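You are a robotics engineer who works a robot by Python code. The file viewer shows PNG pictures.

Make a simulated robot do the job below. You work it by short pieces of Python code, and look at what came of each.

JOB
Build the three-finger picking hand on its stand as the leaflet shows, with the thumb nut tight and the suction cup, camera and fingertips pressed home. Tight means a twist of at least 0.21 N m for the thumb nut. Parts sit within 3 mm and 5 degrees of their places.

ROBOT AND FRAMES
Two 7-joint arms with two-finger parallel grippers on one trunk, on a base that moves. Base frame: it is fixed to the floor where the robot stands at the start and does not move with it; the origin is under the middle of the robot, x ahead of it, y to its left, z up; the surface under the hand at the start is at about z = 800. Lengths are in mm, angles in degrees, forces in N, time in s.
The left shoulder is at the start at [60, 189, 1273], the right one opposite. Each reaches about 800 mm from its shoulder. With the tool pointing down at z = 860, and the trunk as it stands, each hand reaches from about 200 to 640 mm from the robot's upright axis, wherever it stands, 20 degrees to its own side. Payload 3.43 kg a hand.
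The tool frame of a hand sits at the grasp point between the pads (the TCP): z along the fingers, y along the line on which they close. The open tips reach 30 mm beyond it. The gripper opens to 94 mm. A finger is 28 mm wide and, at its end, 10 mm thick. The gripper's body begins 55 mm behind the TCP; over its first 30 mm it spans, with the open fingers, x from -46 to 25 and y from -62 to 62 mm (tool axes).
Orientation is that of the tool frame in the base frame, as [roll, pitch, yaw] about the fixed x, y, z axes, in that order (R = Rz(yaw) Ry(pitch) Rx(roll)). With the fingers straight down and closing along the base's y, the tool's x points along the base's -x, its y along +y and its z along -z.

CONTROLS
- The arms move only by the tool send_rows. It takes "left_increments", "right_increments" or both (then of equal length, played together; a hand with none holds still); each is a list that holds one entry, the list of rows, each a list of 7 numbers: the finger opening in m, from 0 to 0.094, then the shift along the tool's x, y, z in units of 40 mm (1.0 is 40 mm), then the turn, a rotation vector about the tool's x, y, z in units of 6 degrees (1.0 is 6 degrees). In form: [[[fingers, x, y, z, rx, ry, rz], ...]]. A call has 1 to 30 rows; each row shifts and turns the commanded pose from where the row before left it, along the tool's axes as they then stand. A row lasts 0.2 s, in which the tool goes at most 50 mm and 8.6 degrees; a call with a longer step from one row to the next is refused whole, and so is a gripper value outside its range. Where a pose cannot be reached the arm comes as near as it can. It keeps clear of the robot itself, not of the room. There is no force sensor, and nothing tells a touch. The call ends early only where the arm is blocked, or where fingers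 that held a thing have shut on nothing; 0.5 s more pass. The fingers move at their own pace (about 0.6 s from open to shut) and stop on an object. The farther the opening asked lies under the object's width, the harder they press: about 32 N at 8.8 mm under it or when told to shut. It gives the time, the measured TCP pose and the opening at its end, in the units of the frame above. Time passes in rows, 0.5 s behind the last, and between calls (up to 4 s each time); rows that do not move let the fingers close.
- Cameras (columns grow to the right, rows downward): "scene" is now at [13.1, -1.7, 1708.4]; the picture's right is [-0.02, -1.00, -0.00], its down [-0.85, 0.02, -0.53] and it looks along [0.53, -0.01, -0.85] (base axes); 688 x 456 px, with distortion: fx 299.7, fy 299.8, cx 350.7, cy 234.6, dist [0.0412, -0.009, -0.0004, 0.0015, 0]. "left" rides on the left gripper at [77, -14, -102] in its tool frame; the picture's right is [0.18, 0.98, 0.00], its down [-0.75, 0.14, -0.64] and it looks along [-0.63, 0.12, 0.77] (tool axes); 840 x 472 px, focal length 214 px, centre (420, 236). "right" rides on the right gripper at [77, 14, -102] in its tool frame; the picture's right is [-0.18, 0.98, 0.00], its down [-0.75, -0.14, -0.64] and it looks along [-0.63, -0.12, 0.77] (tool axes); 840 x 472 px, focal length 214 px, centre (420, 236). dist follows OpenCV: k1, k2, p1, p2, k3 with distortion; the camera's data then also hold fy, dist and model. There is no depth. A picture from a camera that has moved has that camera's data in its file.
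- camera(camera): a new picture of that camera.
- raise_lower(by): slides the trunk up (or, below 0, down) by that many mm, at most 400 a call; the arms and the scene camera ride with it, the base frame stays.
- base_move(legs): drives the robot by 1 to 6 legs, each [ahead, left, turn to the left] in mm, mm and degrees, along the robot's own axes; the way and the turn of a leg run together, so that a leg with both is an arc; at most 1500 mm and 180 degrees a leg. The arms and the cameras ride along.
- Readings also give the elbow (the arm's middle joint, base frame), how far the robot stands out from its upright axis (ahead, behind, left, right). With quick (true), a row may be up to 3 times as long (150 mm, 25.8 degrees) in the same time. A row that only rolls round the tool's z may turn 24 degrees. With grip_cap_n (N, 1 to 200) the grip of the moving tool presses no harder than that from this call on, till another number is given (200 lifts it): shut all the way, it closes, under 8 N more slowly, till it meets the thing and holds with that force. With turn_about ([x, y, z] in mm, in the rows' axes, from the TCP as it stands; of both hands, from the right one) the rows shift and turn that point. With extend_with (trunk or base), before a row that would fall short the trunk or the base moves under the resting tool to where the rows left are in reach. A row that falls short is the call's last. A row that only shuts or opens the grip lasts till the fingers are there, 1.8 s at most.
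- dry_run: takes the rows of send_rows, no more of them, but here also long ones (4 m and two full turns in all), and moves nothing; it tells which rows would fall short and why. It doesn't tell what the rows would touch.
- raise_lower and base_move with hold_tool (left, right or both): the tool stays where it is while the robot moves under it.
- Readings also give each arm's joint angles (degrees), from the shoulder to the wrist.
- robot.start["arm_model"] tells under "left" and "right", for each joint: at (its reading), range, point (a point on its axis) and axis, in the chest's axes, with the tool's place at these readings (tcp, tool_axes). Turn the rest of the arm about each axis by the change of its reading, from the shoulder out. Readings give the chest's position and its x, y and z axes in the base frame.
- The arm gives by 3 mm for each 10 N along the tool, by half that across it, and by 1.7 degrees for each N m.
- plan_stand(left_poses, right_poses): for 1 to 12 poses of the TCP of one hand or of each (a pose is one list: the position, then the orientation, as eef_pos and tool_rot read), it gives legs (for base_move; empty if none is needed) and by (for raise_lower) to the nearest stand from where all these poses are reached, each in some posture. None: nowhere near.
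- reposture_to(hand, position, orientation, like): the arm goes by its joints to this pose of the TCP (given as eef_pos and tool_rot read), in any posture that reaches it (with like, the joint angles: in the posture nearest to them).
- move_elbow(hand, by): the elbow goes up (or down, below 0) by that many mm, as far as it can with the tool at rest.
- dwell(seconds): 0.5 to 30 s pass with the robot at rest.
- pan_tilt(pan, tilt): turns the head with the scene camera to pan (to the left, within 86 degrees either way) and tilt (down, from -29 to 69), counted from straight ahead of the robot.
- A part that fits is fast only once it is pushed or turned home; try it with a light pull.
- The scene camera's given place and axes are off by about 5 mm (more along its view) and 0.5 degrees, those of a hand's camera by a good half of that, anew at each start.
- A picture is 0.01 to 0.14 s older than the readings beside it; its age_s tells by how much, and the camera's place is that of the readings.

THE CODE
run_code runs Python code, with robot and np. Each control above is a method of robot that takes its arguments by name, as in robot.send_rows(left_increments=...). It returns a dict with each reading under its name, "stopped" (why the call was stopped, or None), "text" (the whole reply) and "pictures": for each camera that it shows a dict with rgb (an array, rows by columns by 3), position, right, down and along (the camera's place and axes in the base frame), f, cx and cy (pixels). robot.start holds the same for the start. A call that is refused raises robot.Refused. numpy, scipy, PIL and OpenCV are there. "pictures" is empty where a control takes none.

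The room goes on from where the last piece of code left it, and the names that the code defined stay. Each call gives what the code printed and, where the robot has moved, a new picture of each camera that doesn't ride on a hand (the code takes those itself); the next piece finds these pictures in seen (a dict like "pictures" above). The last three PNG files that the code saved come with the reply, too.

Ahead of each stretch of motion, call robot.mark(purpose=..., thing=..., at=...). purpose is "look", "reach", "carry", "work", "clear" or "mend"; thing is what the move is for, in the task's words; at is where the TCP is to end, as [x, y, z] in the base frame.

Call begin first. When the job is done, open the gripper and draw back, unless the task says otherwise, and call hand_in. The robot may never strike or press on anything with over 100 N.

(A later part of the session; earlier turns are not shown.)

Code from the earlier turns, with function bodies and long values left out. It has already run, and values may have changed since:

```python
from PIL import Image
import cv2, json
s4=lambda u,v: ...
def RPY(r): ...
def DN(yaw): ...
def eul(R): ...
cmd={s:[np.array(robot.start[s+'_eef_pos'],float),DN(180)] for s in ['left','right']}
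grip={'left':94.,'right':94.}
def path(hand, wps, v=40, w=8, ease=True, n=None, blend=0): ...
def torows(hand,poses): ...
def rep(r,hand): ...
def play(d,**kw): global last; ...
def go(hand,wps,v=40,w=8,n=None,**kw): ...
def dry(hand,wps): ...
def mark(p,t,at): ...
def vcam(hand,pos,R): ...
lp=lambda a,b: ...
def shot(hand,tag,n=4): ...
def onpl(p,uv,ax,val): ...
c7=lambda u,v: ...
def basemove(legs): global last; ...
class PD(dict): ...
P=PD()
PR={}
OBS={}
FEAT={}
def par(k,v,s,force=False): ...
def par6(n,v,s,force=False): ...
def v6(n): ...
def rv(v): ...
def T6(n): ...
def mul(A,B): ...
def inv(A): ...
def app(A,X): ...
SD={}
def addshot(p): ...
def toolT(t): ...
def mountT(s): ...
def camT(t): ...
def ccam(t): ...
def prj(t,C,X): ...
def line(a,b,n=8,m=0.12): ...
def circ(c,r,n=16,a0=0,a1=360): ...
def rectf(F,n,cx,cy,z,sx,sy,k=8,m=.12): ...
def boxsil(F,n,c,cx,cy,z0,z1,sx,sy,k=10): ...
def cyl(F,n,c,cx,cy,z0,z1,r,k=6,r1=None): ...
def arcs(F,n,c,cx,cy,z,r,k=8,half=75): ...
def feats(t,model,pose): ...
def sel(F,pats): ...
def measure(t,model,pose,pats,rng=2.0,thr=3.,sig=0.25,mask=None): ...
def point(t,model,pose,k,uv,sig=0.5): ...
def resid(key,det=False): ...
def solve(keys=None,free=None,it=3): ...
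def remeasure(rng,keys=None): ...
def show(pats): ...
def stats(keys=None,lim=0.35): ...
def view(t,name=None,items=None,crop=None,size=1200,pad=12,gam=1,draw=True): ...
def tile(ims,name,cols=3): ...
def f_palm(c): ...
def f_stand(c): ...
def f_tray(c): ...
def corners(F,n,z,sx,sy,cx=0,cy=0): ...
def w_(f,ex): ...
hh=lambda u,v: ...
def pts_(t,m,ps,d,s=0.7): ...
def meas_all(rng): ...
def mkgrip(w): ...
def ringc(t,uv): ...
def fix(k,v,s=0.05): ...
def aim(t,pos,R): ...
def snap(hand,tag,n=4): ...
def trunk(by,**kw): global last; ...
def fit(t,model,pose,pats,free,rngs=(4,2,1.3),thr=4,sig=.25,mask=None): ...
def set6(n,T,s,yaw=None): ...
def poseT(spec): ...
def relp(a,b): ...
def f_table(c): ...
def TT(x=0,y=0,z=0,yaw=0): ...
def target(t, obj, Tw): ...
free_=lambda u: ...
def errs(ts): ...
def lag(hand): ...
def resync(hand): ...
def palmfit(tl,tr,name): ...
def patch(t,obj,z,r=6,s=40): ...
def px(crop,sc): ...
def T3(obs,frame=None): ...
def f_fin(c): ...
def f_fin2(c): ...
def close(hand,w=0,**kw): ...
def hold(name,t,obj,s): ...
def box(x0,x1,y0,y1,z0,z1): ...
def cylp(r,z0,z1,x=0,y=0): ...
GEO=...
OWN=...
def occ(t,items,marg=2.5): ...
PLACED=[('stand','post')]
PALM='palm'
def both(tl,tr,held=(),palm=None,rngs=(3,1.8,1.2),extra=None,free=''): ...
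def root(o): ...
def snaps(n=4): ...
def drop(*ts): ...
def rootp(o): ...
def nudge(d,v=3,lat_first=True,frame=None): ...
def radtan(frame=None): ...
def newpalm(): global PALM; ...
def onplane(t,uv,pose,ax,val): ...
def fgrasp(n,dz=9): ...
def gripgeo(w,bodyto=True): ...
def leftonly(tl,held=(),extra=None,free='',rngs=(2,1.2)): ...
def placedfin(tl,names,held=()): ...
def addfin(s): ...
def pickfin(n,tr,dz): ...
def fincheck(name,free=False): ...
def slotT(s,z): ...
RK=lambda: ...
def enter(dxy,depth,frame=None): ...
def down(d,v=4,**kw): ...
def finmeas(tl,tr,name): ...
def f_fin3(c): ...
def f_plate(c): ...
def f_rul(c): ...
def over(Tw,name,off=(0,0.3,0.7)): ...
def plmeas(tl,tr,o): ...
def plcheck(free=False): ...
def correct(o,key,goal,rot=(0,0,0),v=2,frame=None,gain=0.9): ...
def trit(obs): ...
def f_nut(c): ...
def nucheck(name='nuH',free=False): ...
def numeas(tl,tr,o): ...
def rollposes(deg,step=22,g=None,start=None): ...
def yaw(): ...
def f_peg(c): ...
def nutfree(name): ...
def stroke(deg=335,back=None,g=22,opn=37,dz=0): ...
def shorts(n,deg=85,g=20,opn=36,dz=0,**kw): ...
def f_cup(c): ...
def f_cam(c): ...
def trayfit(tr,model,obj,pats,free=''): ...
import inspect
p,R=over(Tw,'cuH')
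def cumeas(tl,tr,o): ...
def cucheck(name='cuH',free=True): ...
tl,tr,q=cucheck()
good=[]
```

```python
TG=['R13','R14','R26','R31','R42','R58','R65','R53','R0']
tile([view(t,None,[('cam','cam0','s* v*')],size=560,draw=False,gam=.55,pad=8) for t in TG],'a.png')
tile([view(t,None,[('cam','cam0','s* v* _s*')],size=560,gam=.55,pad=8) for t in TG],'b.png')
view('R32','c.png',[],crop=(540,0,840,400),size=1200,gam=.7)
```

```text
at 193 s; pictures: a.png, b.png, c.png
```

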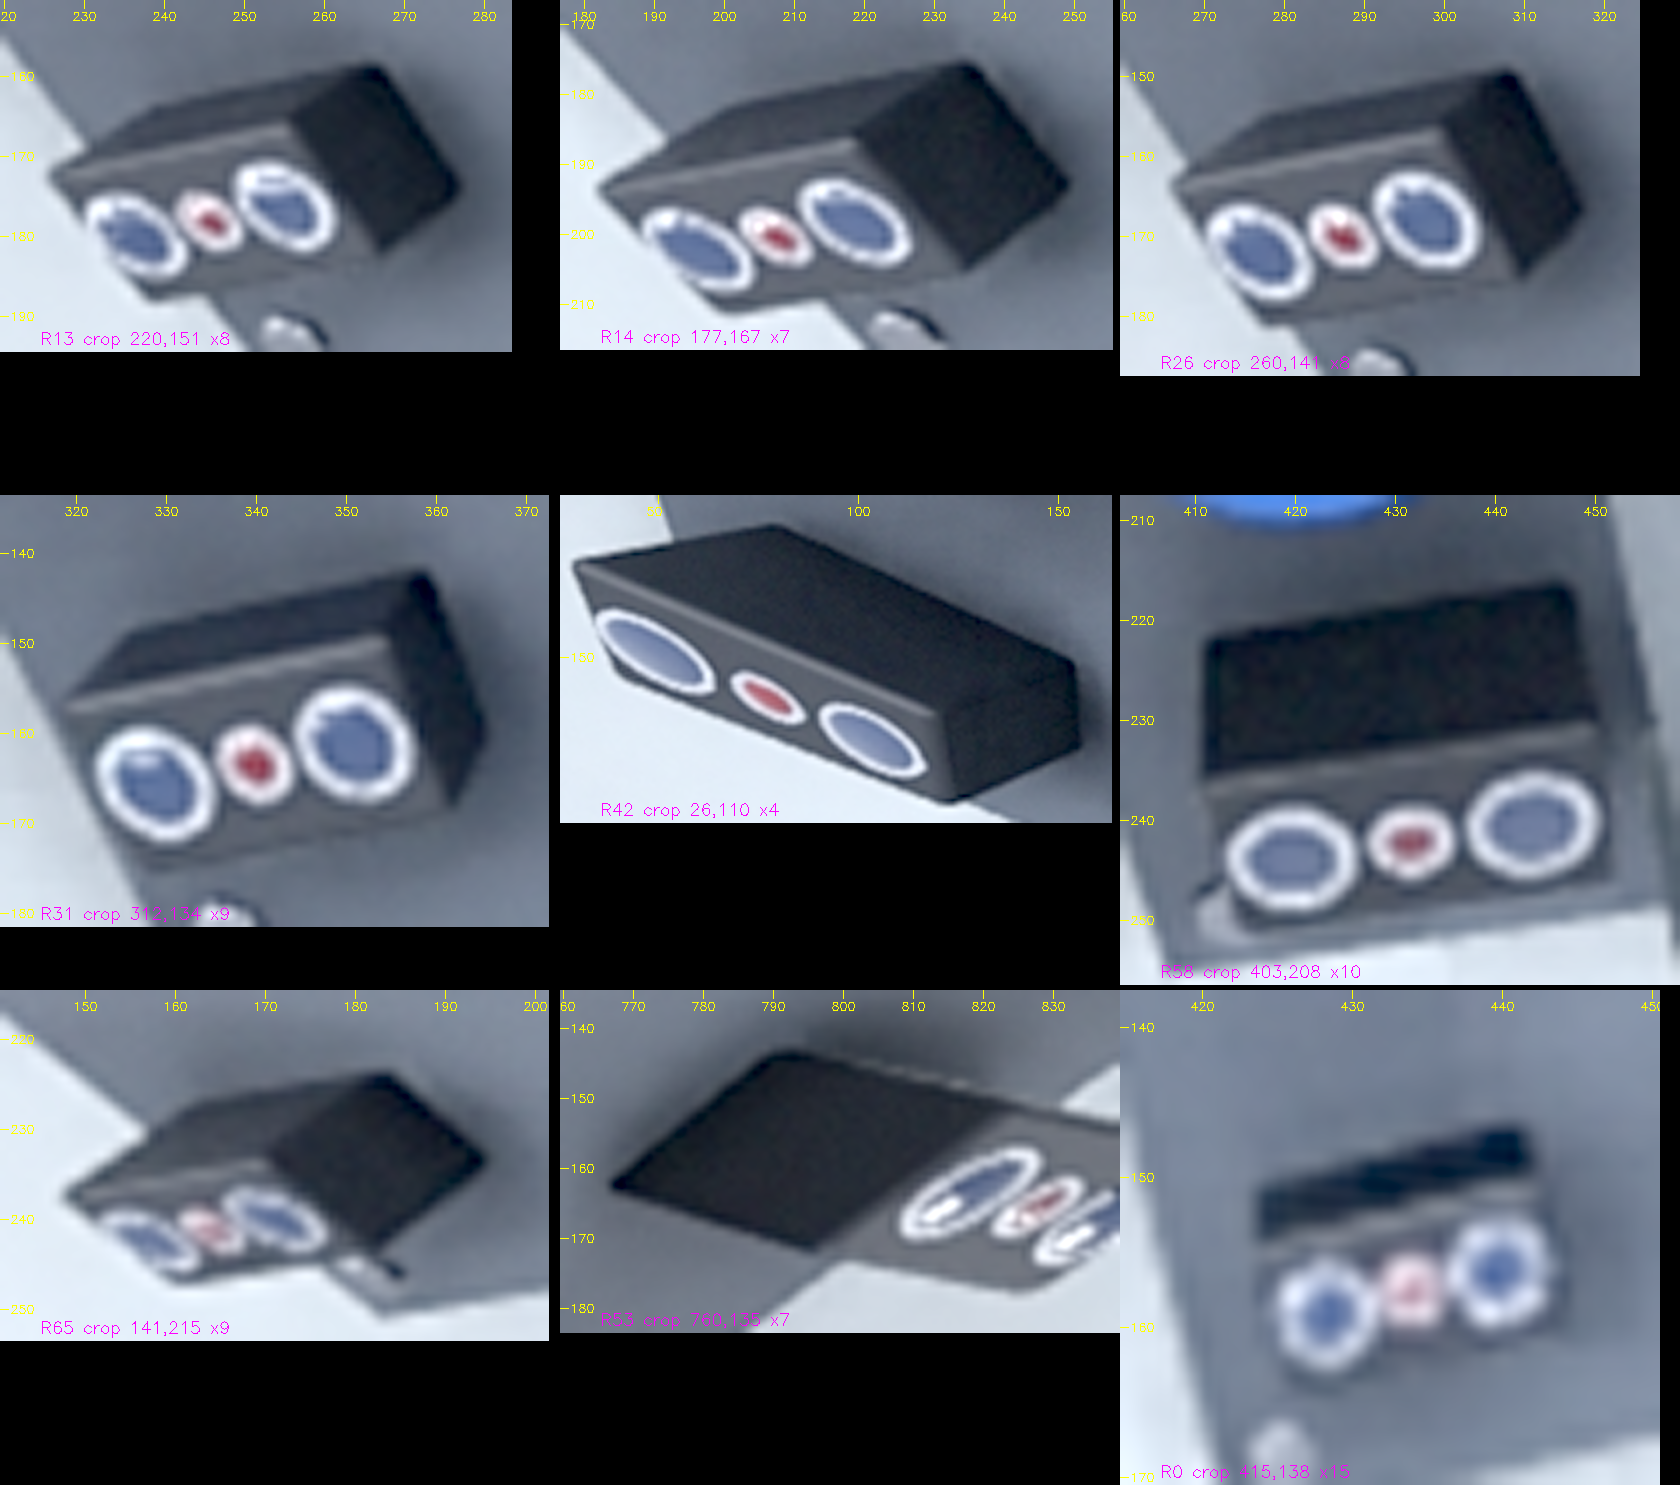

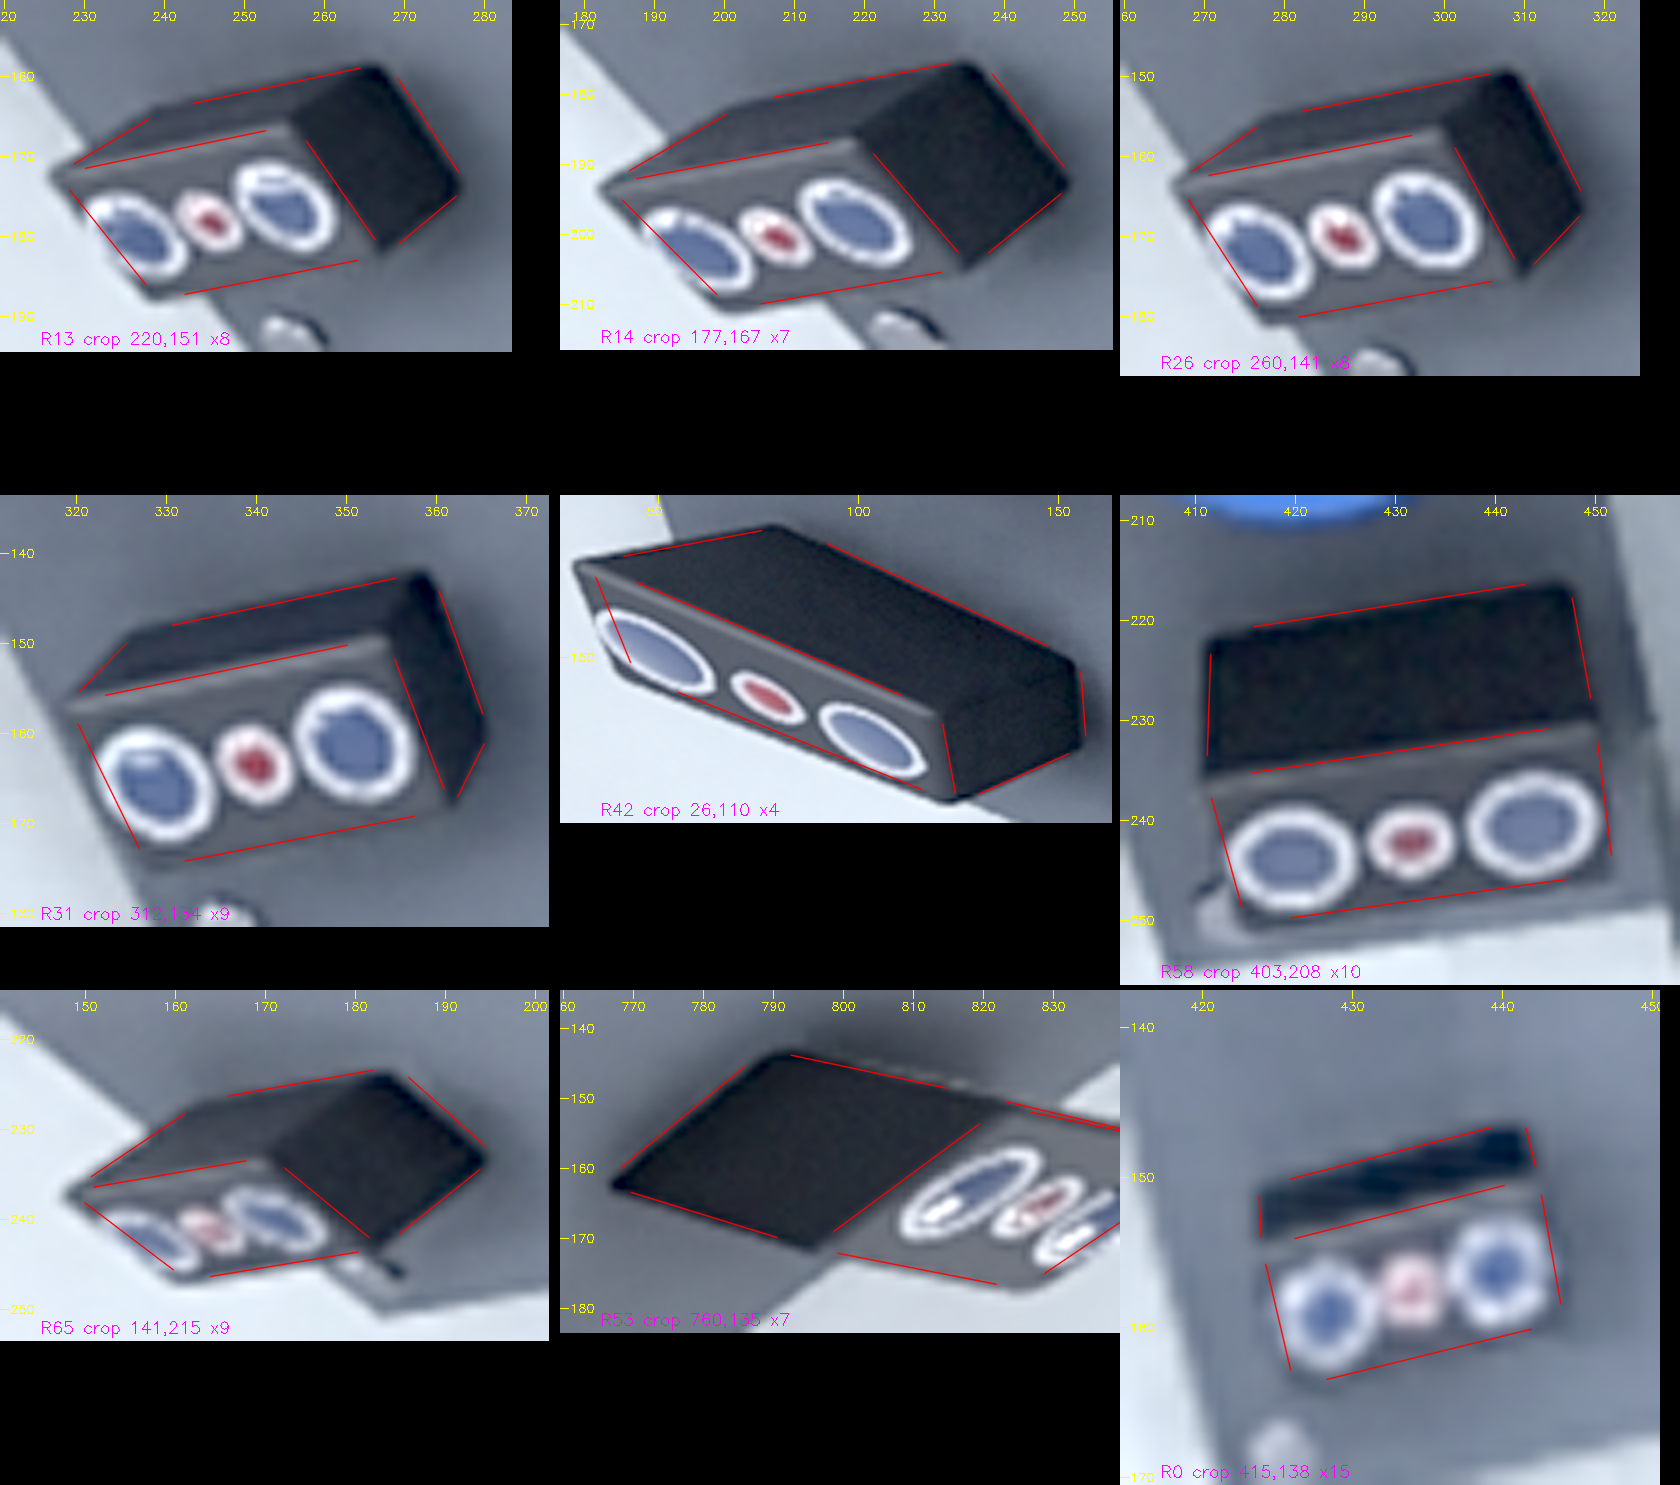

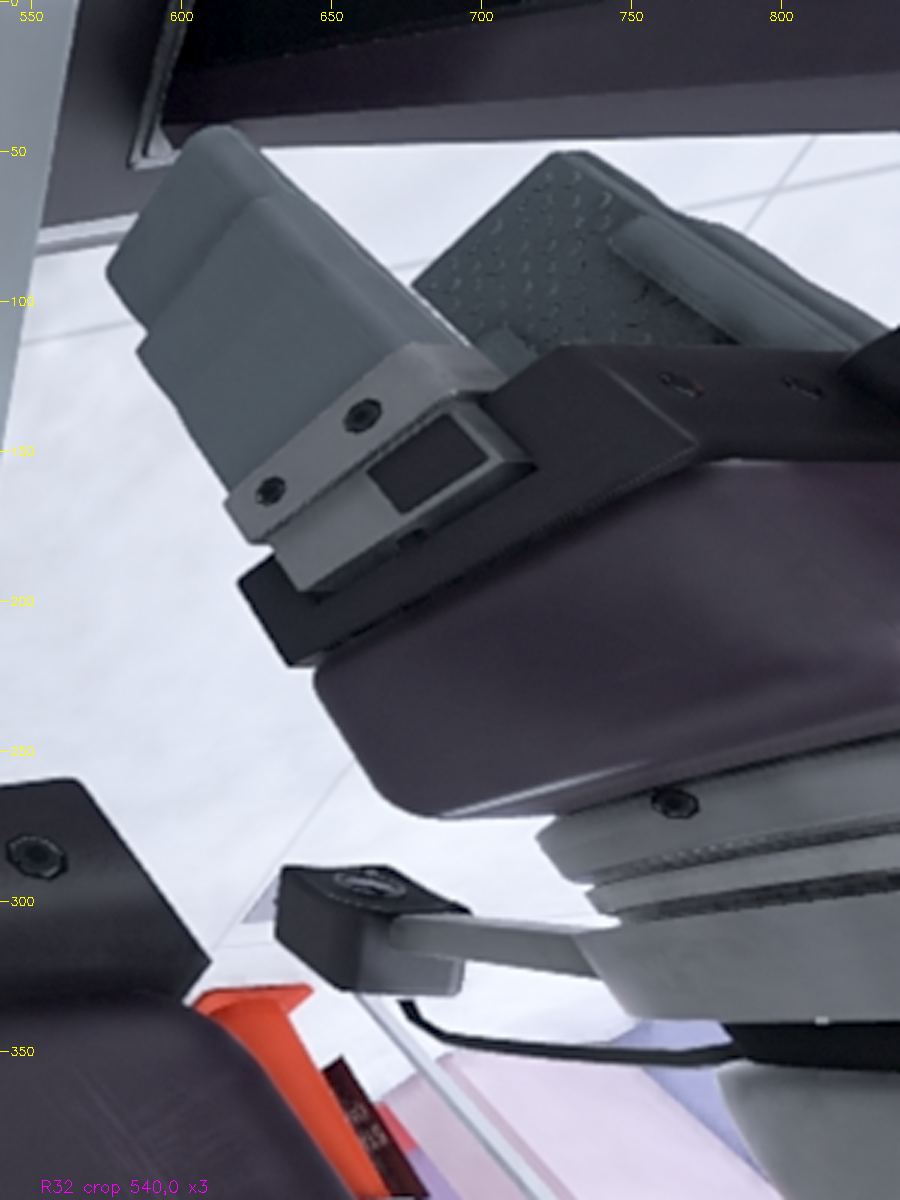

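```python
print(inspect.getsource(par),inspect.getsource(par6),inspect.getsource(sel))
for k,v,s in(('W',20,1),('L',39,2),('H',24,2),('lo',12,1),('lr',6.3,1),('lz',0.5,1),('er',4.2,1),('ch',.5,.5)): par('ca.'+k,v,s,True) if 'force' in inspect.signature(par).parameters or len(inspect.signature(par).parameters)>3 else None
show('ca.*');print([PR['cam0.'+k] for k in 'x y z rx ry rz'.split()])
```

```text
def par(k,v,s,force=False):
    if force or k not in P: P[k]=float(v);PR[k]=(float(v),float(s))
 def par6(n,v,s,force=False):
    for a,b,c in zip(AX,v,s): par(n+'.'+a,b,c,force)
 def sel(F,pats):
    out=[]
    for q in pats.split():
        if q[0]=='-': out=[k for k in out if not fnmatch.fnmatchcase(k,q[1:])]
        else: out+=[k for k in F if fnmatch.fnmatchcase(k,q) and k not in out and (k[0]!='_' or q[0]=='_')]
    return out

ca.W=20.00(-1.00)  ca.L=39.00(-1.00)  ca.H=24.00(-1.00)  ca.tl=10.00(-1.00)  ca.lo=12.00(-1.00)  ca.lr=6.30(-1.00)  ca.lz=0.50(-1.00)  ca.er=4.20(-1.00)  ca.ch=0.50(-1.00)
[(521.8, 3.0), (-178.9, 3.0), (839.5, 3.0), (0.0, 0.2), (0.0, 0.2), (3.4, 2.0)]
at 193 s; pictures: none, as the robot has not moved
```

```python
par('ca.tw',9.4,1,True);par('ca.tL',19.4,1,True);par('ca.tl',10,4,True)
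def f_cam(c):
    g=lambda k:P['ca.'+k];F={};boxsil(F,'s',c,0,0,-g('H'),0,g('W'),g('L'),6)
    cs=[(x*(g('W')/2-g('ch')),y*(g('L')/2-g('ch'))) for x in(-1,1) for y in(-1,1)];an=[np.cross([-c[0],-c[1],0],[x-c[0],y-c[1],0])[2]/np.hypot(x-c[0],y-c[1]) for x,y in cs]
    for n,i in(('va',np.argmin(an)),('vb',np.argmax(an))): F[n]=line([*cs[i],-g('H')],[*cs[i],0],5,.15)
    z=-g('H')-g('tl');rectf(F,'_ten',0,0,z,g('tw'),g('tL'),4,.2)
    cs=[(x*g('tw')/2,y*g('tL')/2) for x in(-1,1) for y in(-1,1)];an=[np.cross([-c[0],-c[1],0],[x-c[0],y-c[1],0])[2]/np.hypot(x-c[0],y-c[1]) for x,y in cs]
    for n,i in(('_tva',np.argmin(an)),('_tvb',np.argmax(an))): F[n]=line([*cs[i],z+1],[*cs[i],z+4],3,0)
    for n,y,r in(('l1',-g('lo'),g('lr')),('l2',g('lo'),g('lr')),('l0',0,g('er'))): F[n]=circ([0,y,g('lz')],r,12)
    return F
FEAT['cam']=f_cam
TG=['R13','R14','R26','R31','R42','R58','R65','R60','R0']
for t in TG: print(t,[k[1] for k in OBS if k[0]==t])
for rg in(2.5,1.5,1.):
    for t in TG:
        measure(t,'cam','cam0','s* v* l1 l2',rg,3,.3,occ(t,[]))
        if (t,'tray','tray') not in OBS: measure(t,'tray','tray','plL plF plB plR',rg,4,.3,occ(t,[]))
    K=[k for k in OBS if k[0] in TG];solve(K,'ca.* cam0.* '+' '.join('s%s.*'%t for t in TG))
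show('ca.* cam0.*');relp('cam0','tray');stats([k for k in K if k[1]=='cam'])
tile([view(t,None,[('cam','cam0',None)],size=560,gam=.55,pad=8) for t in TG],'a.png')
for k,v,s in(('r',9,1),('h',21,4),('a',8,3)): par('ti.'+k,v,s,True)
def f_tip(c):
    r,h,a=P['ti.r'],P['ti.h'],P['ti.a'];F={};arcs(F,'b',c,0,0,0,r,10,72);F['_bX']=F.pop('bX');cyl(F,'s',c,0,0,2,h-1,r,7)
    q=(np.array(c)-[0,0,h])/[r,r,a];D=np.linalg.norm(q);n=q/D;e1=np.cross([0,0,1],n);e1/=np.linalg.norm(e1);e2=np.cross(n,e1)
    an=np.radians(np.linspace(8,172,14));S=n/D+np.sqrt(1-1/D**2)*(np.cos(an)[:,None]*e1+np.sin(an)[:,None]*e2)
    F['dome']=S*[r,r,a]+[0,0,h];return F
FEAT['tip']=f_tip
for n,xy in(('t1',(460.7,-8)),('t2',(446.3,-124)),('t3',(393.5,-152.7))): par6(n,[*xy,P['tray.z'],0,0,0],[3,3,1,.3,.3,-1],True)
print(P['tray.z'])
TT_=['R13','R26','R31','R42','R58','R65']
tile([view(t,None,[('tip',n,'*')],size=280,gam=.7,pad=8) for n in('t1','t2','t3') for t in TT_],'b.png',6)
```

```text
R13 ['tray', 'stand', 'palm', 'fin', 'fin', 'fin', 'plate', 'nut', 'cup']
R14 ['fin']
R26 ['fin', 'tray', 'plate']
R31 ['fin', 'tray', 'plate', 'cup']
R42 ['nut', 'tray']
R58 ['cup', 'tray']
R65 ['palm', 'stand', 'tray', 'cup', 'plate', 'nut']
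R60 ['palm', 'stand', 'tray', 'cup', 'plate', 'nut']
R0 ['stand', 'tray', 'palm', 'table', 'fin', 'fin', 'fin', 'plate', 'nut', 'cup']
ca.W=21.29(0.12)  ca.L=38.96(0.14)  ca.H=24.15(0.15)  ca.tl=10.00(4.00)  ca.lo=11.96(0.04)  ca.lr=6.30(0.03)  ca.lz=1.13(0.10)  ca.er=4.20(1.00)  ca.ch=0.15(0.06)  ca.tw=9.40(1.00)  ca.tL=19.40(1.00)
cam0.x=521.71(0.05)  cam0.y=-179.15(0.06)  cam0.z=840.76(0.12)  cam0.rx=0.10(0.13)  cam0.ry=0.14(0.13)  cam0.rz=3.29(0.13)
cam0 in tray [ 59.89 -99.86  25.24   0.11   0.13  -0.11] +- [0.05 0.07 0.12 0.13 0.13 0.13]
('R13', 'cam', 'cam0') rms 0.29 {}
('R14', 'cam', 'cam0') rms 0.29 {}
('R26', 'cam', 'cam0') rms 0.18 {}
('R31', 'cam', 'cam0') rms 0.17 {'sR': -0.45}
('R42', 'cam', 'cam0') rms 0.58 {'sR': -0.8, 'vb': 0.38, 'l1': -0.71, 'l2': -0.39}
('R58', 'cam', 'cam0') rms 0.29 {'sR': -0.36}
('R65', 'cam', 'cam0') rms 0.33 {}
('R60', 'cam', 'cam0') rms 0.28 {}
('R0', 'cam', 'cam0') rms 0.43 {'sB': 0.39, 'sR': -0.39, 'sL': -0.6}
815.5264283676806
Traceback (most recent call last):
  File "code107", line 31, in <module>
    tile([view(t,None,[('tip',n,'*')],size=280,gam=.7,pad=8) for n in('t1','t2','t3') for t in TT_],'b.png',6)
          ~~~~^^^^^^^^^^^^^^^^^^^^^^^^^^^^^^^^^^^^^^^^^^^^^^
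  File "code11", line 150, in view
    im=cv2.resize(SD[t]['img'][crop[1]:crop[3],crop[0]:crop[2]],None,fx=sc,fy=sc,interpolation=cv2.INTER_CUBIC)
cv2.error: OpenCV(4.12.0) /io/opencv/modules/imgproc/src/resize.cpp:4208: error: (-215:Assertion failed) !ssize.empty() in function 'resize'
at 193 s; pictures: a.png
```

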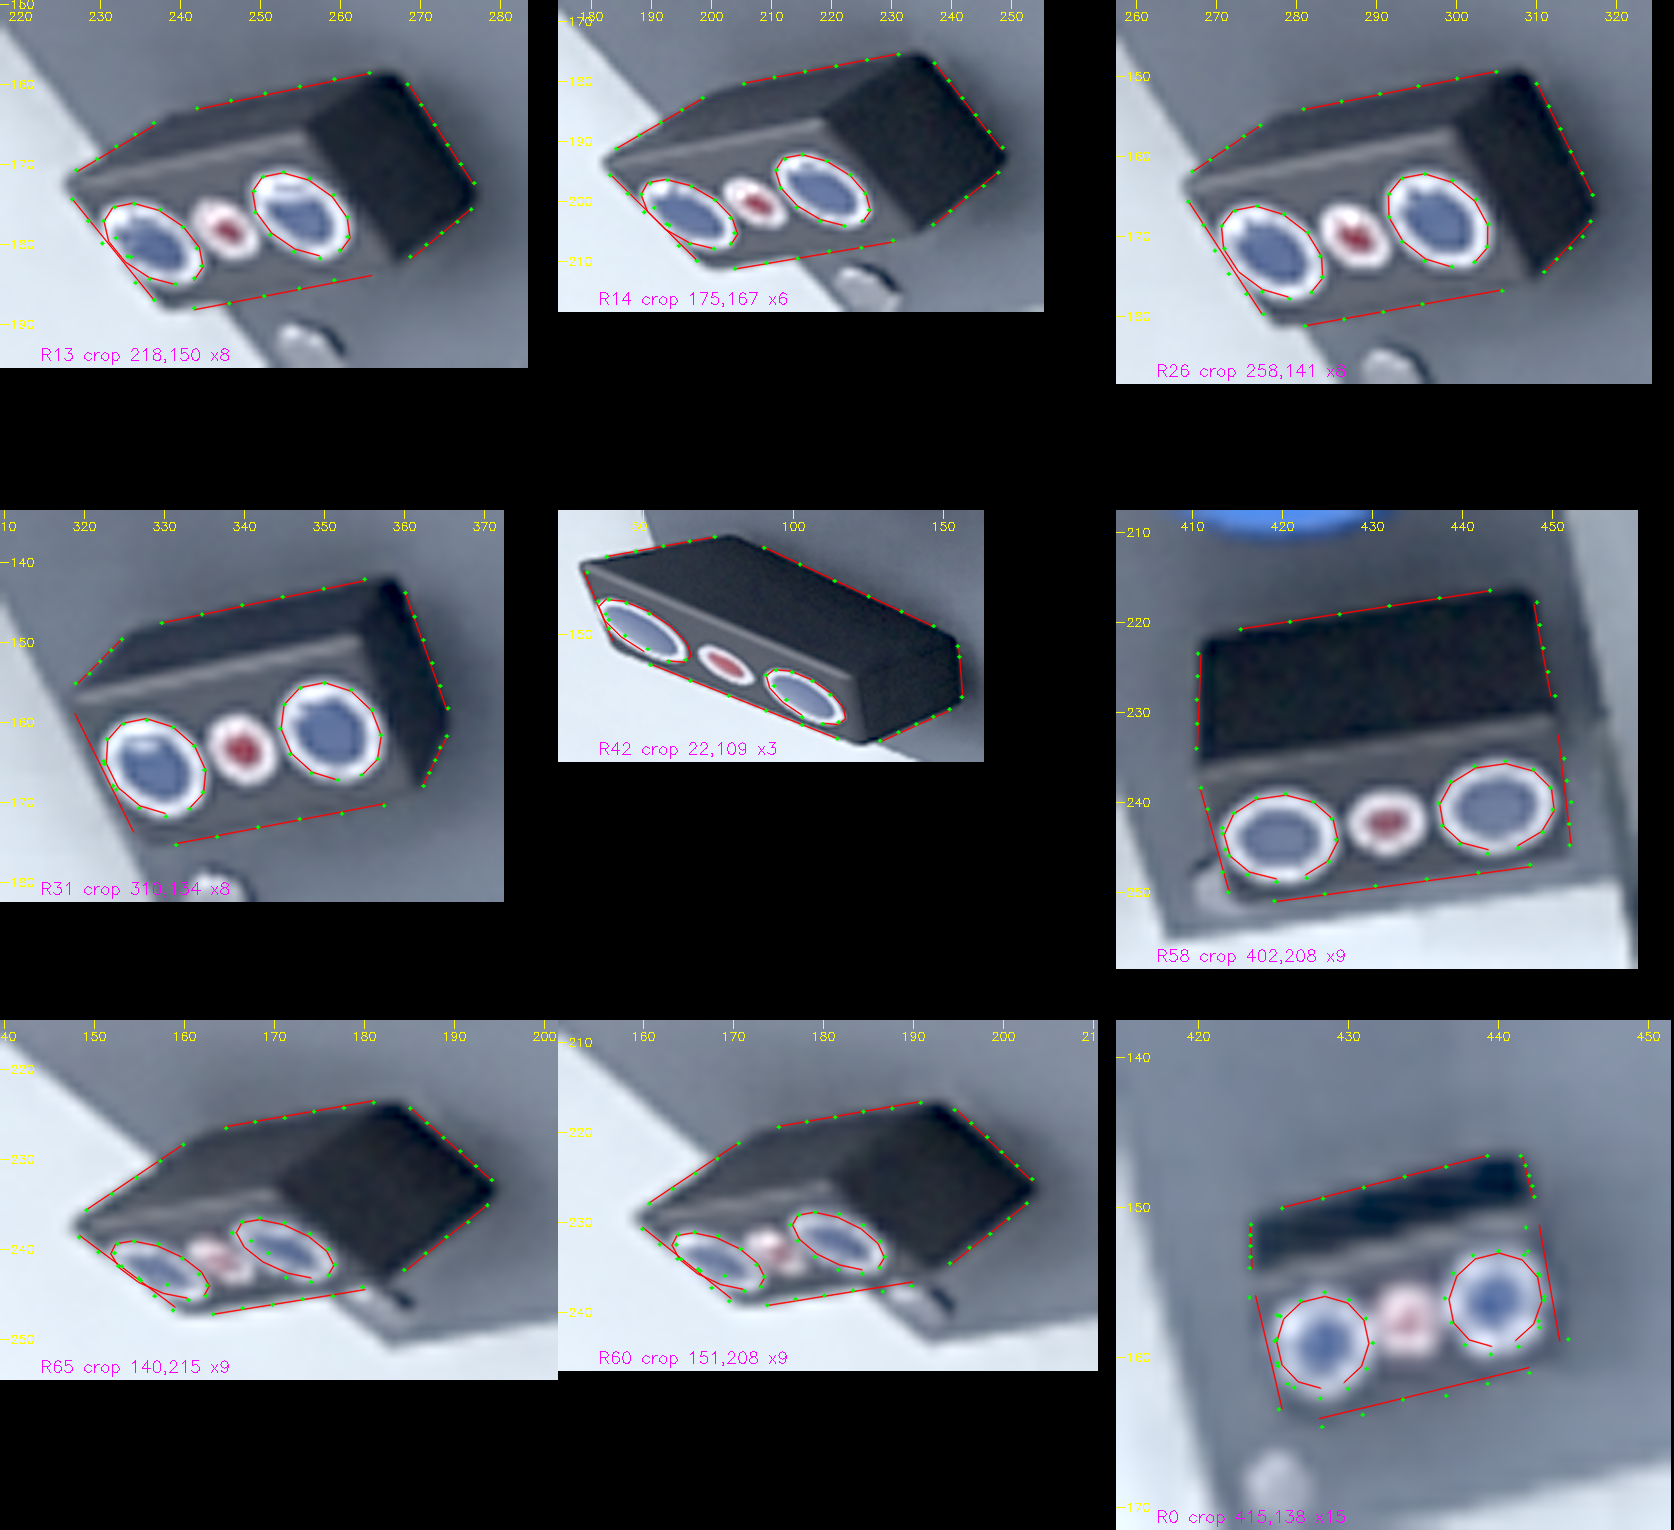

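```python
def inview(t,n):
    C=camT(t);X=app(T6(n),[0,0,14]);u=prj(t,C,X[None])[0];return app(inv(C),X)[2]>0 and 20<u[0]<820 and 12<u[1]<460 and occ(t,[])(u)
TT_=['R13','R14','R26','R31','R36b','R42','R58','R59','R65','R50','R47']
PAIRS=[(t,n) for n in('t1','t2','t3') for t in TT_ if inview(t,n)];print(PAIRS)
for rg in(4,3,1.5):
    for t,n in PAIRS: measure(t,'tip',n,'*',rg,5,.3,occ(t,[]))
    K=[(t,'tip',n) for t,n in PAIRS];solve(K,'ti.* t1.* t2.* t3.*')
show('ti.*');stats(K)
for n in('t1','t2','t3'): print(T6(n)[0]);relp(n,'tray')
tile([view(t,None,[('tip',n,None)],size=280,gam=.7,pad=8) for t,n in PAIRS],'b.png',6)
```

```text
[('R13', 't1'), ('R14', 't1'), ('R26', 't1'), ('R31', 't1'), ('R58', 't1'), ('R59', 't1'), ('R65', 't1'), ('R50', 't1'), ('R47', 't1'), ('R13', 't2'), ('R14', 't2'), ('R26', 't2'), ('R31', 't2'), ('R42', 't2'), ('R58', 't2'), ('R59', 't2'), ('R65', 't2'), ('R50', 't2'), ('R47', 't2'), ('R13', 't3'), ('R36b', 't3'), ('R58', 't3'), ('R59', 't3'), ('R65', 't3'), ('R50', 't3'), ('R47', 't3')]
ti.r=8.97(0.01)  ti.h=20.46(0.13)  ti.a=9.64(0.17)
('R13', 'tip', 't1') rms 0.17 {}
('R14', 'tip', 't1') rms 0.11 {}
('R26', 'tip', 't1') rms 0.13 {}
('R31', 'tip', 't1') rms 0.19 {}
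('R58', 'tip', 't1') rms 0.26 {}
('R59', 'tip', 't1') rms 0.62 {'bN': -0.61, 'sb': 0.44, 'dome': 0.59}
('R65', 'tip', 't1') rms 0.19 {}
('R50', 'tip', 't1') rms 0.36 {'sa': -0.46}
('R47', 'tip', 't1') rms 0.32 {}
('R13', 'tip', 't2') rms 0.16 {}
('R14', 'tip', 't2') rms 0.21 {}
('R26', 'tip', 't2') rms 0.17 {}
('R31', 'tip', 't2') rms 0.18 {}
('R42', 'tip', 't2') rms 0.27 {}
('R58', 'tip', 't2') rms 0.29 {}
('R59', 'tip', 't2') rms 0.45 {'sb': 0.39}
('R65', 'tip', 't2') rms 0.18 {}
('R50', 'tip', 't2') rms 0.28 {'sa': -0.43}
('R47', 'tip', 't2') rms 0.38 {}
('R13', 'tip', 't3') rms 0.18 {}
('R36b', 'tip', 't3') rms 0.36 {'sa': 0.54}
('R58', 'tip', 't3') rms 0.16 {}
('R59', 'tip', 't3') rms 0.37 {'sb': 0.55, 'dome': 0.38}
('R65', 'tip', 't3') rms 0.17 {}
('R50', 'tip', 't3') rms 0.31 {'sa': -0.45}
('R47', 'tip', 't3') rms 0.34 {}
[461.38  -7.62 815.99]
t1 in tray [ 9.84 74.95  0.46 -0.02 -0.19 -3.4 ] +- [0.03 0.04 0.05 0.15 0.12 0.  ]
[ 447.53 -123.61  815.78]
t2 in tray [-10.86 -40.01   0.26  -0.1   -0.2   -3.4 ] +- [0.03 0.04 0.05 0.14 0.12 0.  ]
[ 394.07 -152.05  815.84]
t3 in tray [-65.91 -65.23   0.32  -0.23  -0.07  -3.4 ] +- [0.03 0.05 0.06 0.16 0.13 0.  ]
at 193 s; pictures: b.png
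```

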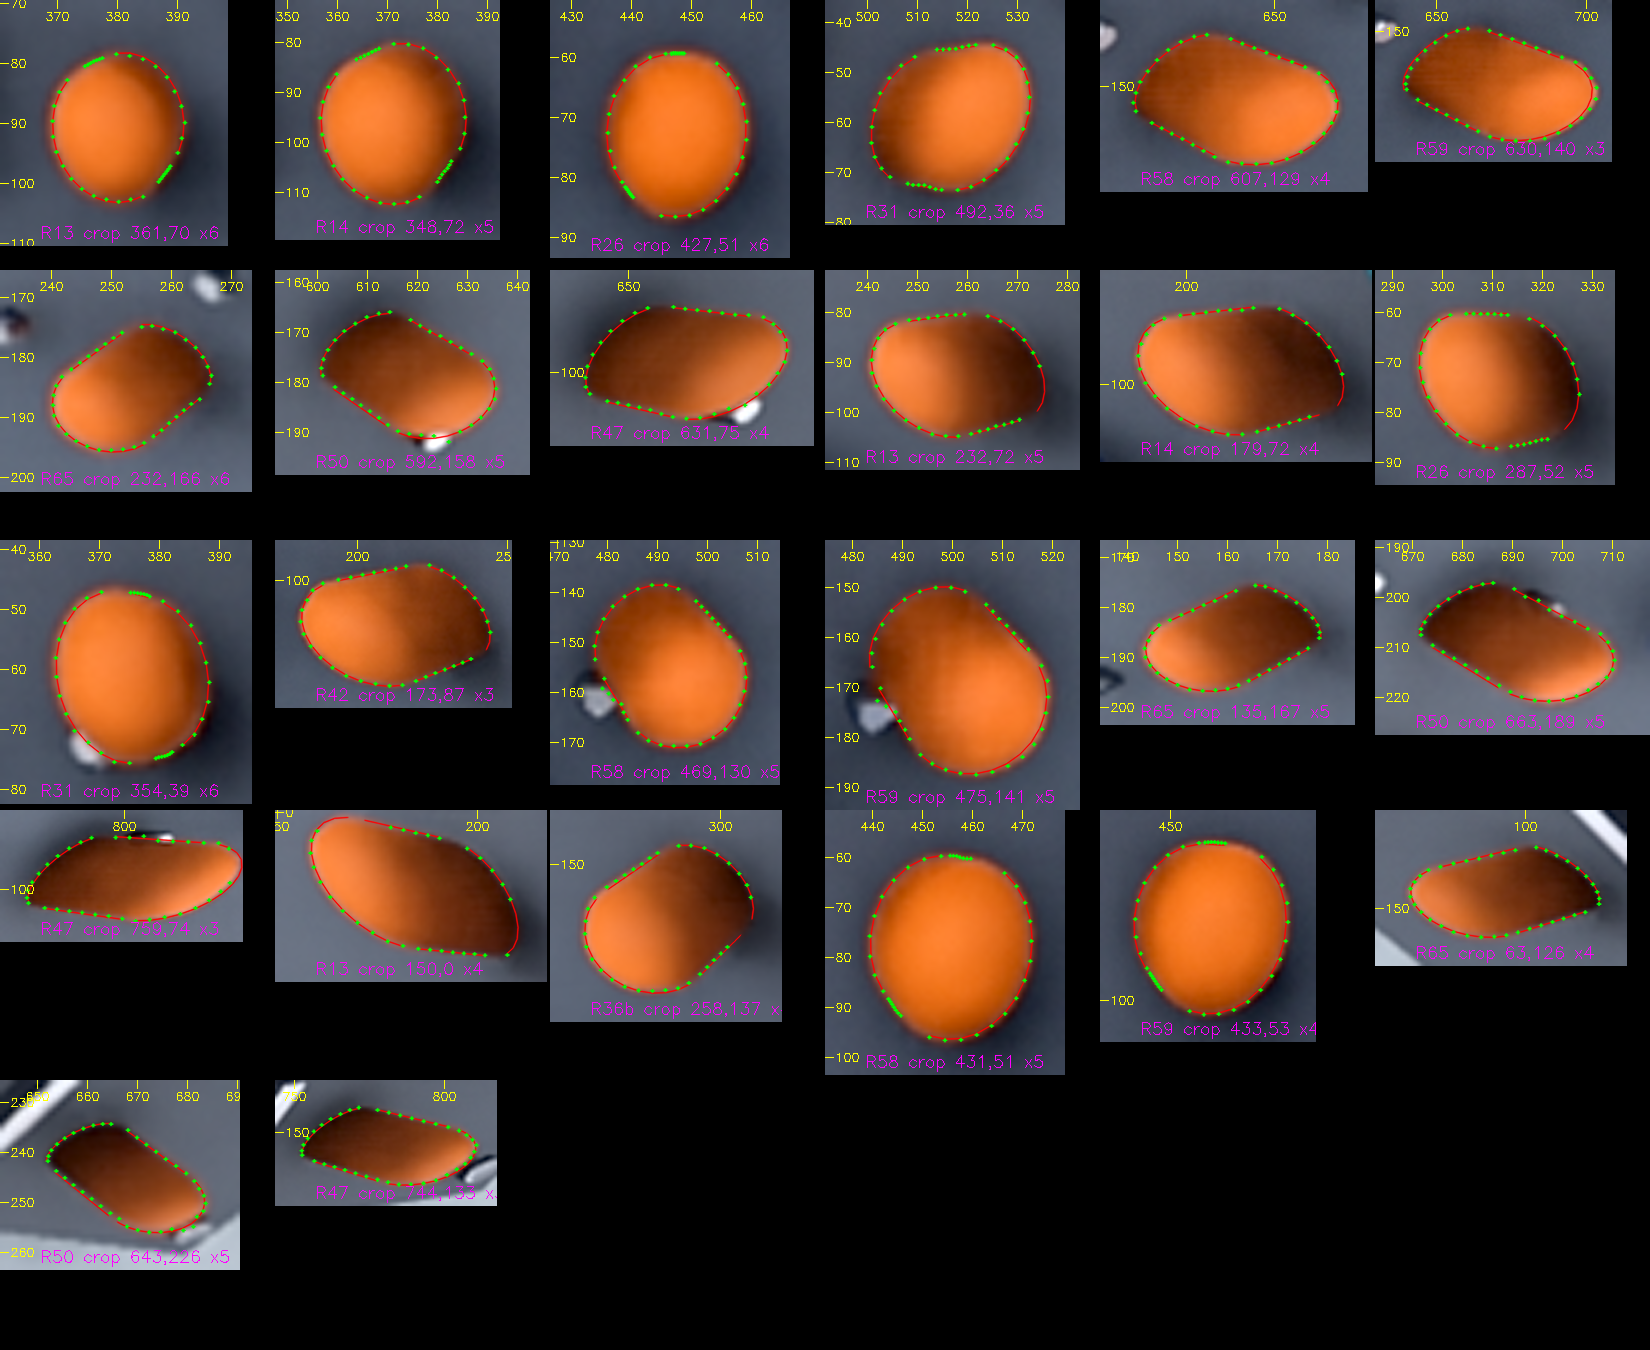

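```python
GEO['cam']=[box(-11,11,-20,20,-25,1)];GEO['tip']=[np.vstack([cylp(9.2,0,23),cylp(5,27,30)])]
GK_rel=(np.array([-8,0,14.]),rv([0,-8,0])@DN(180))
GK=mul((T6('cam0')[0],rv([0,0,P['cam0.rz']])),GK_rel);print(GK[0],eul(GK[1]))
HOME=mul(T6(PALM),TT(-P['pa.px'],0,P['pa.shz']+25.2,0));PK=mul(HOME,GK_rel);print(PK[0],eul(PK[1]))
LN=cmd['left'][0]+[-10,65,0];print(cmd['left'][0],camT(tl)[0])
dry('left',[(LN,cmd['left'][1])])
dry('right',[(cmd['right'][0]+[0,0,70],cmd['right'][1]),(GK[0]+[0,0,30],GK[1]),GK,(GK[0]+[0,0,50],GK[1]),(PK[0]+[-15,-100,50],PK[1]),(PK[0]+[0,0,30],PK[1]),PK])
C=camT(tl);C2=(C[0]+[-10,65,0],C[1])
for nm,X in(('pocket',[-41,0,75]),('T',[0,53,190]),('Ttop',[0,53,228]),('A',[-15,-53,190]),('Atop',[-15,-53,228]),('B',[15,-53,190])): print(nm,prj(tl,C2,app(T6('stand'),X)[None])[0])
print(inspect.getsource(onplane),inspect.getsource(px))
```

```text
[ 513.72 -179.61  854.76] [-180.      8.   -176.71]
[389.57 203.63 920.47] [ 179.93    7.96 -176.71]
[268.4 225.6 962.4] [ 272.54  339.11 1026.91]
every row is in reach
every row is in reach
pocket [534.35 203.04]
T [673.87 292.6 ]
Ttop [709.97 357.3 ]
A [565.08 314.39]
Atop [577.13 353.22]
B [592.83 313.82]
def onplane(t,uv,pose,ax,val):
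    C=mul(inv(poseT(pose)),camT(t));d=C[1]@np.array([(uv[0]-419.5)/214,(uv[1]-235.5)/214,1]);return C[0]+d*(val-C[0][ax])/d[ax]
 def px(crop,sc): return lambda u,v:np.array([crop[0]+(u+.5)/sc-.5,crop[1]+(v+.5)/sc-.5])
at 193 s; pictures: scene
```

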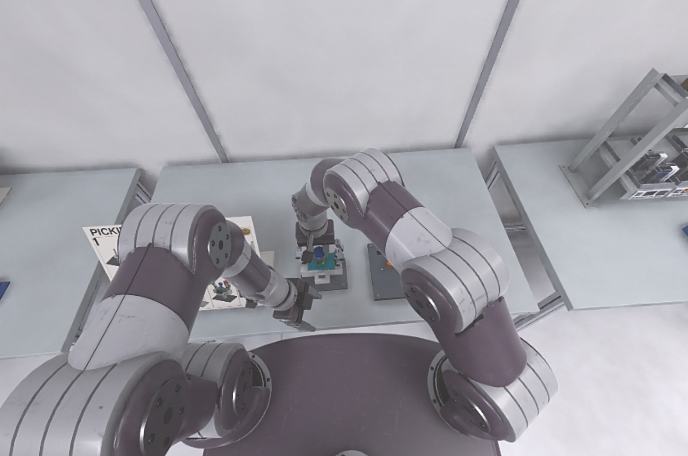

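```python
from scipy.spatial import cKDTree
def handpts(w):
    B=[(-15,15,-w/2-16,w/2+16,-55,30),(-26,26,-55,55,-140,-55),(-46,0,-30,30,-110,-55),(30,100,-35,35,-135,-88),(-45,45,-45,45,-290,-135)];X=[]
    for b in B: X.append(np.stack(np.meshgrid(*[np.linspace(b[2*i],b[2*i+1],max(2,int((b[2*i+1]-b[2*i])/9)+1)) for i in range(3)]),-1).reshape(-1,3))
    return np.vstack(X)
HL=handpts(72);HR=handpts(52)
RP=[PK,(PK[0]+[0,0,45],PK[1]),(T6('pgT')[0]+[0,0,38],DN(183.4)),(T6('pgT')[0]+[0,0,70],DN(183.4))]
tree=cKDTree(np.vstack([app(T,HR) for T in RP]))
Cl=mul(inv(toolT(tl)),camT(tl));Hs=[OWN['left']]+[cv2.convexHull(prj(tl,camT(tl),app(toolT(tl),X)).astype(np.float32)) for X in gripgeo(72,False)]
XS=app(T6('stand'),np.vstack([box(-54,-30,-22,22,75,112)]+[cylp(9,178,226,x,y) for x,y in((-15,-53),(15,-53),(0,53))]))
res=[]
for dx in(-30,-20,-10,0,10,20):
  for dy in(20,35,50,65,80):
    for dz in(0,):
      for dyaw in(0,-6,-12,-18,-24):
        T=(cmd['left'][0]+[dx,dy,dz],rv([0,0,dyaw])@cmd['left'][1]);cl=tree.query(app(T,HL))[0].min();C=mul(T,Cl);U=prj(tl,C,XS)
        m=min(min(-cv2.pointPolygonTest(h_,(float(u[0]),float(u[1])),True) for h_ in Hs) for u in U);m=min(m,840-U[:,0].max(),472-U[:,1].max())
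        if cl>28 and m>8: res.append((np.linalg.norm(C[0]-[438,206,980]),dx,dy,dyaw,round(cl),round(m),C[0].round()))
for r in sorted(res,key=lambda r:r[0])[:25]: print(r)
```

```text
(np.float64(258.34188241118136), 0, 80, -12, 32, 10, array([ 294.,  415., 1026.]))
(np.float64(264.0568726968096), -10, 80, -12, 37, 20, array([ 284.,  415., 1026.]))
(np.float64(267.58954408688965), -20, 65, -6, 31, 13, array([ 262.,  402., 1026.]))
(np.float64(285.1941503379487), -30, 80, -6, 48, 14, array([ 252.,  417., 1026.]))
at 193 s; pictures: none, as the robot has not moved
```

```python
def ray(t,uv):
    C=camT(t);d=C[1]@np.array([(uv[0]-419.5)/214,(uv[1]-235.5)/214,1]);return C[0],d/np.linalg.norm(d)
# plane through R63's camera and the leaflet's right edge
o1,d1=ray('R63',(592,0));_,d2=ray('R63',(840,360));nrm=np.cross(d1,d2)
for uv in((530,144),(562,285)):
    o,d=ray('L0',uv);print(o+d*((o1-o)@nrm)/(d@nrm))
print(onplane('R63',(545,190),'stand',2,-6.3)+T6('stand')[0])
o,d=ray('L0',(530,144));z=(o+d*((o1-o)@nrm)/(d@nrm))[2];o,d=ray('L0',(704,168));print(o+d*(z-o[2])/d[2])
T=(cmd['left'][0]+[-10,80,0],rv([0,0,-12])@cmd['left'][1]);X=app(T,HL)
for z0 in range(920,1260,40):
    m=(X[:,2]>z0)&(X[:,2]<=z0+40);print(z0,X[m,0].max().round(),X[m,1].max().round())
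Image.fromarray(cv2.resize(seen['scene']['rgb'][180:350,60:380],None,fx=5,fy=5,interpolation=cv2.INTER_CUBIC)).save('a.png')
```

```text
[343.37 368.09 809.93]
[ 521.62  436.09 1030.73]
[544.47 374.79 800.02]
[317.79 785.5  809.93]
920 312.0 340.0
960 315.0 369.0
1000 336.0 451.0
1040 337.0 454.0
1080 330.0 432.0
1120 333.0 449.0
1160 335.0 462.0
1200 337.0 469.0
1240 314.0 400.0
at 193 s; pictures: a.png
```

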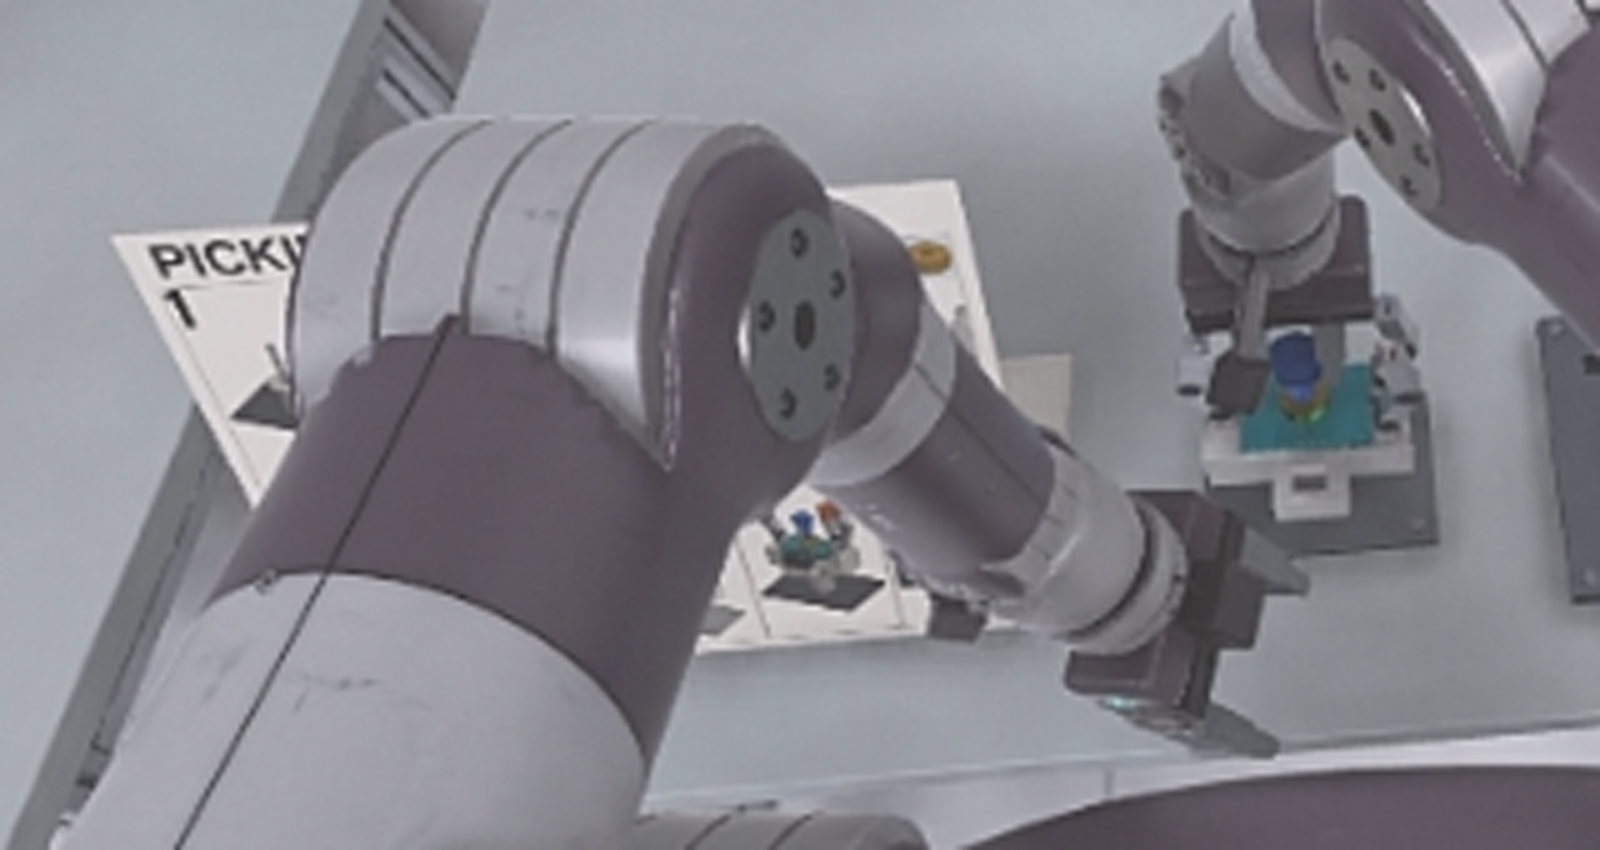

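```python
c0,R0_=cmd['right'][0].copy(),cmd['right'][1].copy()
LT=(cmd['left'][0]+[-10,80,0],rv([0,0,-12])@cmd['left'][1]);dry('left',[LT])
mark('clear','suction cup',c0+[0,0,62])
ps=[(c0-[0,0,1.5],R0_,0),(c0-[0,0,1.5],R0_,42)]+path('right',[(c0+[0,0,62],R0_,42)],v=22)
pl=path('left',[(LT[0],LT[1],None)],v=25,n=len(ps)-2);pl=[(cmd['left'][0],cmd['left'][1],grip['left'])]*2+pl
assert len(pl)==len(ps),(len(pl),len(ps))
play({'right':ps,'left':pl})
p=GK[0]+[0.3,0,24];R=GK[1]
mark('reach','camera',p)
go('right',[([450,125,1046],None,54),([490,-90,985],R,None),(p+[-3,12,45],R,None),(p,R,None,22)])
tl,tr=snaps();trayfit(tr,'cam','cam0','s* v* l1 l2')
view(tr,'a.png',crop=(330,90,520,260));view(tl,'b.png',[('palm',PALM,'*'),('cup','cup','* _sbN _ss*'),('peg','pgA','*'),('peg','pgB','*'),('peg','pgT','*')],crop=(500,80,840,380))
```

```text
every row is in reach
Traceback (most recent call last):
  File "code112", line 6, in <module>
    assert len(pl)==len(ps),(len(pl),len(ps))
           ^^^^^^^^^^^^^^^^
AssertionError: (7, 6)
at 193 s; pictures: scene
```

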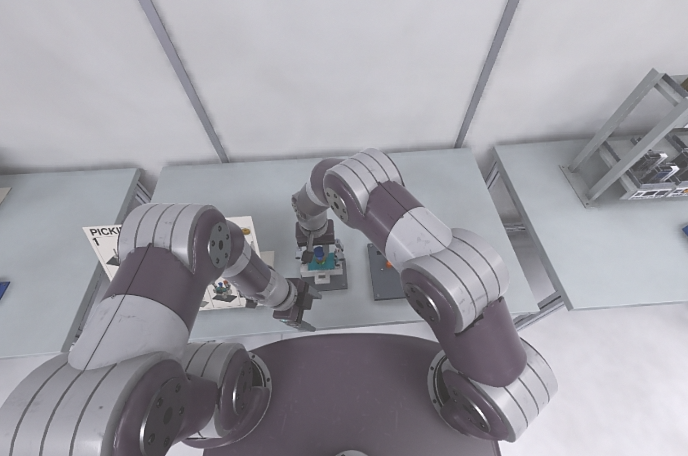

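```python
mark('clear','suction cup',c0+[0,0,62])
ps=[(c0-[0,0,1.5],R0_,0),(c0-[0,0,1.5],R0_,42)]+path('right',[(c0+[0,0,62],R0_,42)],v=22,n=5)
pl=path('left',[(LT[0],LT[1],None)],v=25,n=5);pl=[(cmd['left'][0],cmd['left'][1],grip['left'])]*2+pl
assert len(pl)==len(ps),(len(pl),len(ps))
play({'right':ps,'left':pl})
p=GK[0]+[0.3,0,24];R=GK[1]
mark('reach','camera',p)
go('right',[([450,125,1048],None,54),([490,-90,985],R,None),(p+[-3,12,45],R,None),(p,R,None,22)])
tl,tr=snaps();trayfit(tr,'cam','cam0','s* v* l1 l2')
view(tr,'a.png',crop=(330,90,520,260));view(tl,'b.png',[('palm',PALM,'*'),('cup','cup','* _sbN _ss*'),('peg','pgA','*'),('peg','pgB','*'),('peg','pgT','*')],crop=(500,80,840,380))
```

```text
right t 195.5 pos [ 439.   205.8 1045.3] rot [179.7, 0.1, -176.5] w 42.0 | read-cmd [ 0.5  -0.54  0.2 ] [0.25 0.24 0.01] stopped None
left t 195.5 pos [259.  306.5 962.5] rot [175.0, 21.9, 66.3] w 72.0 | read-cmd [0.6 0.9 0.1] [-0.04 -0.08 -0.06] stopped None
right t 199.5 pos [ 515.5 -180.   880. ] rot [179.8, 7.8, -177.1] w 54.3 | read-cmd [ 1.48 -0.39  1.24] [ 0.19  0.21 -0.36] stopped None
('R66', 'cam', 'cam0') rms 0.27 {'sB': -0.39}
('R66', 'tray', 'tray') rms 0.08 {}
R66 [-0.37 -0.31 -0.39 -0.02 -0.03  0.02] fit-read [-1.65 -0.14 -1.16] fit-cmd [-0.18 -0.53  0.08] [ 0.17  0.15 -0.28]
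at 199 s; pictures: scene, a.png, b.png
```

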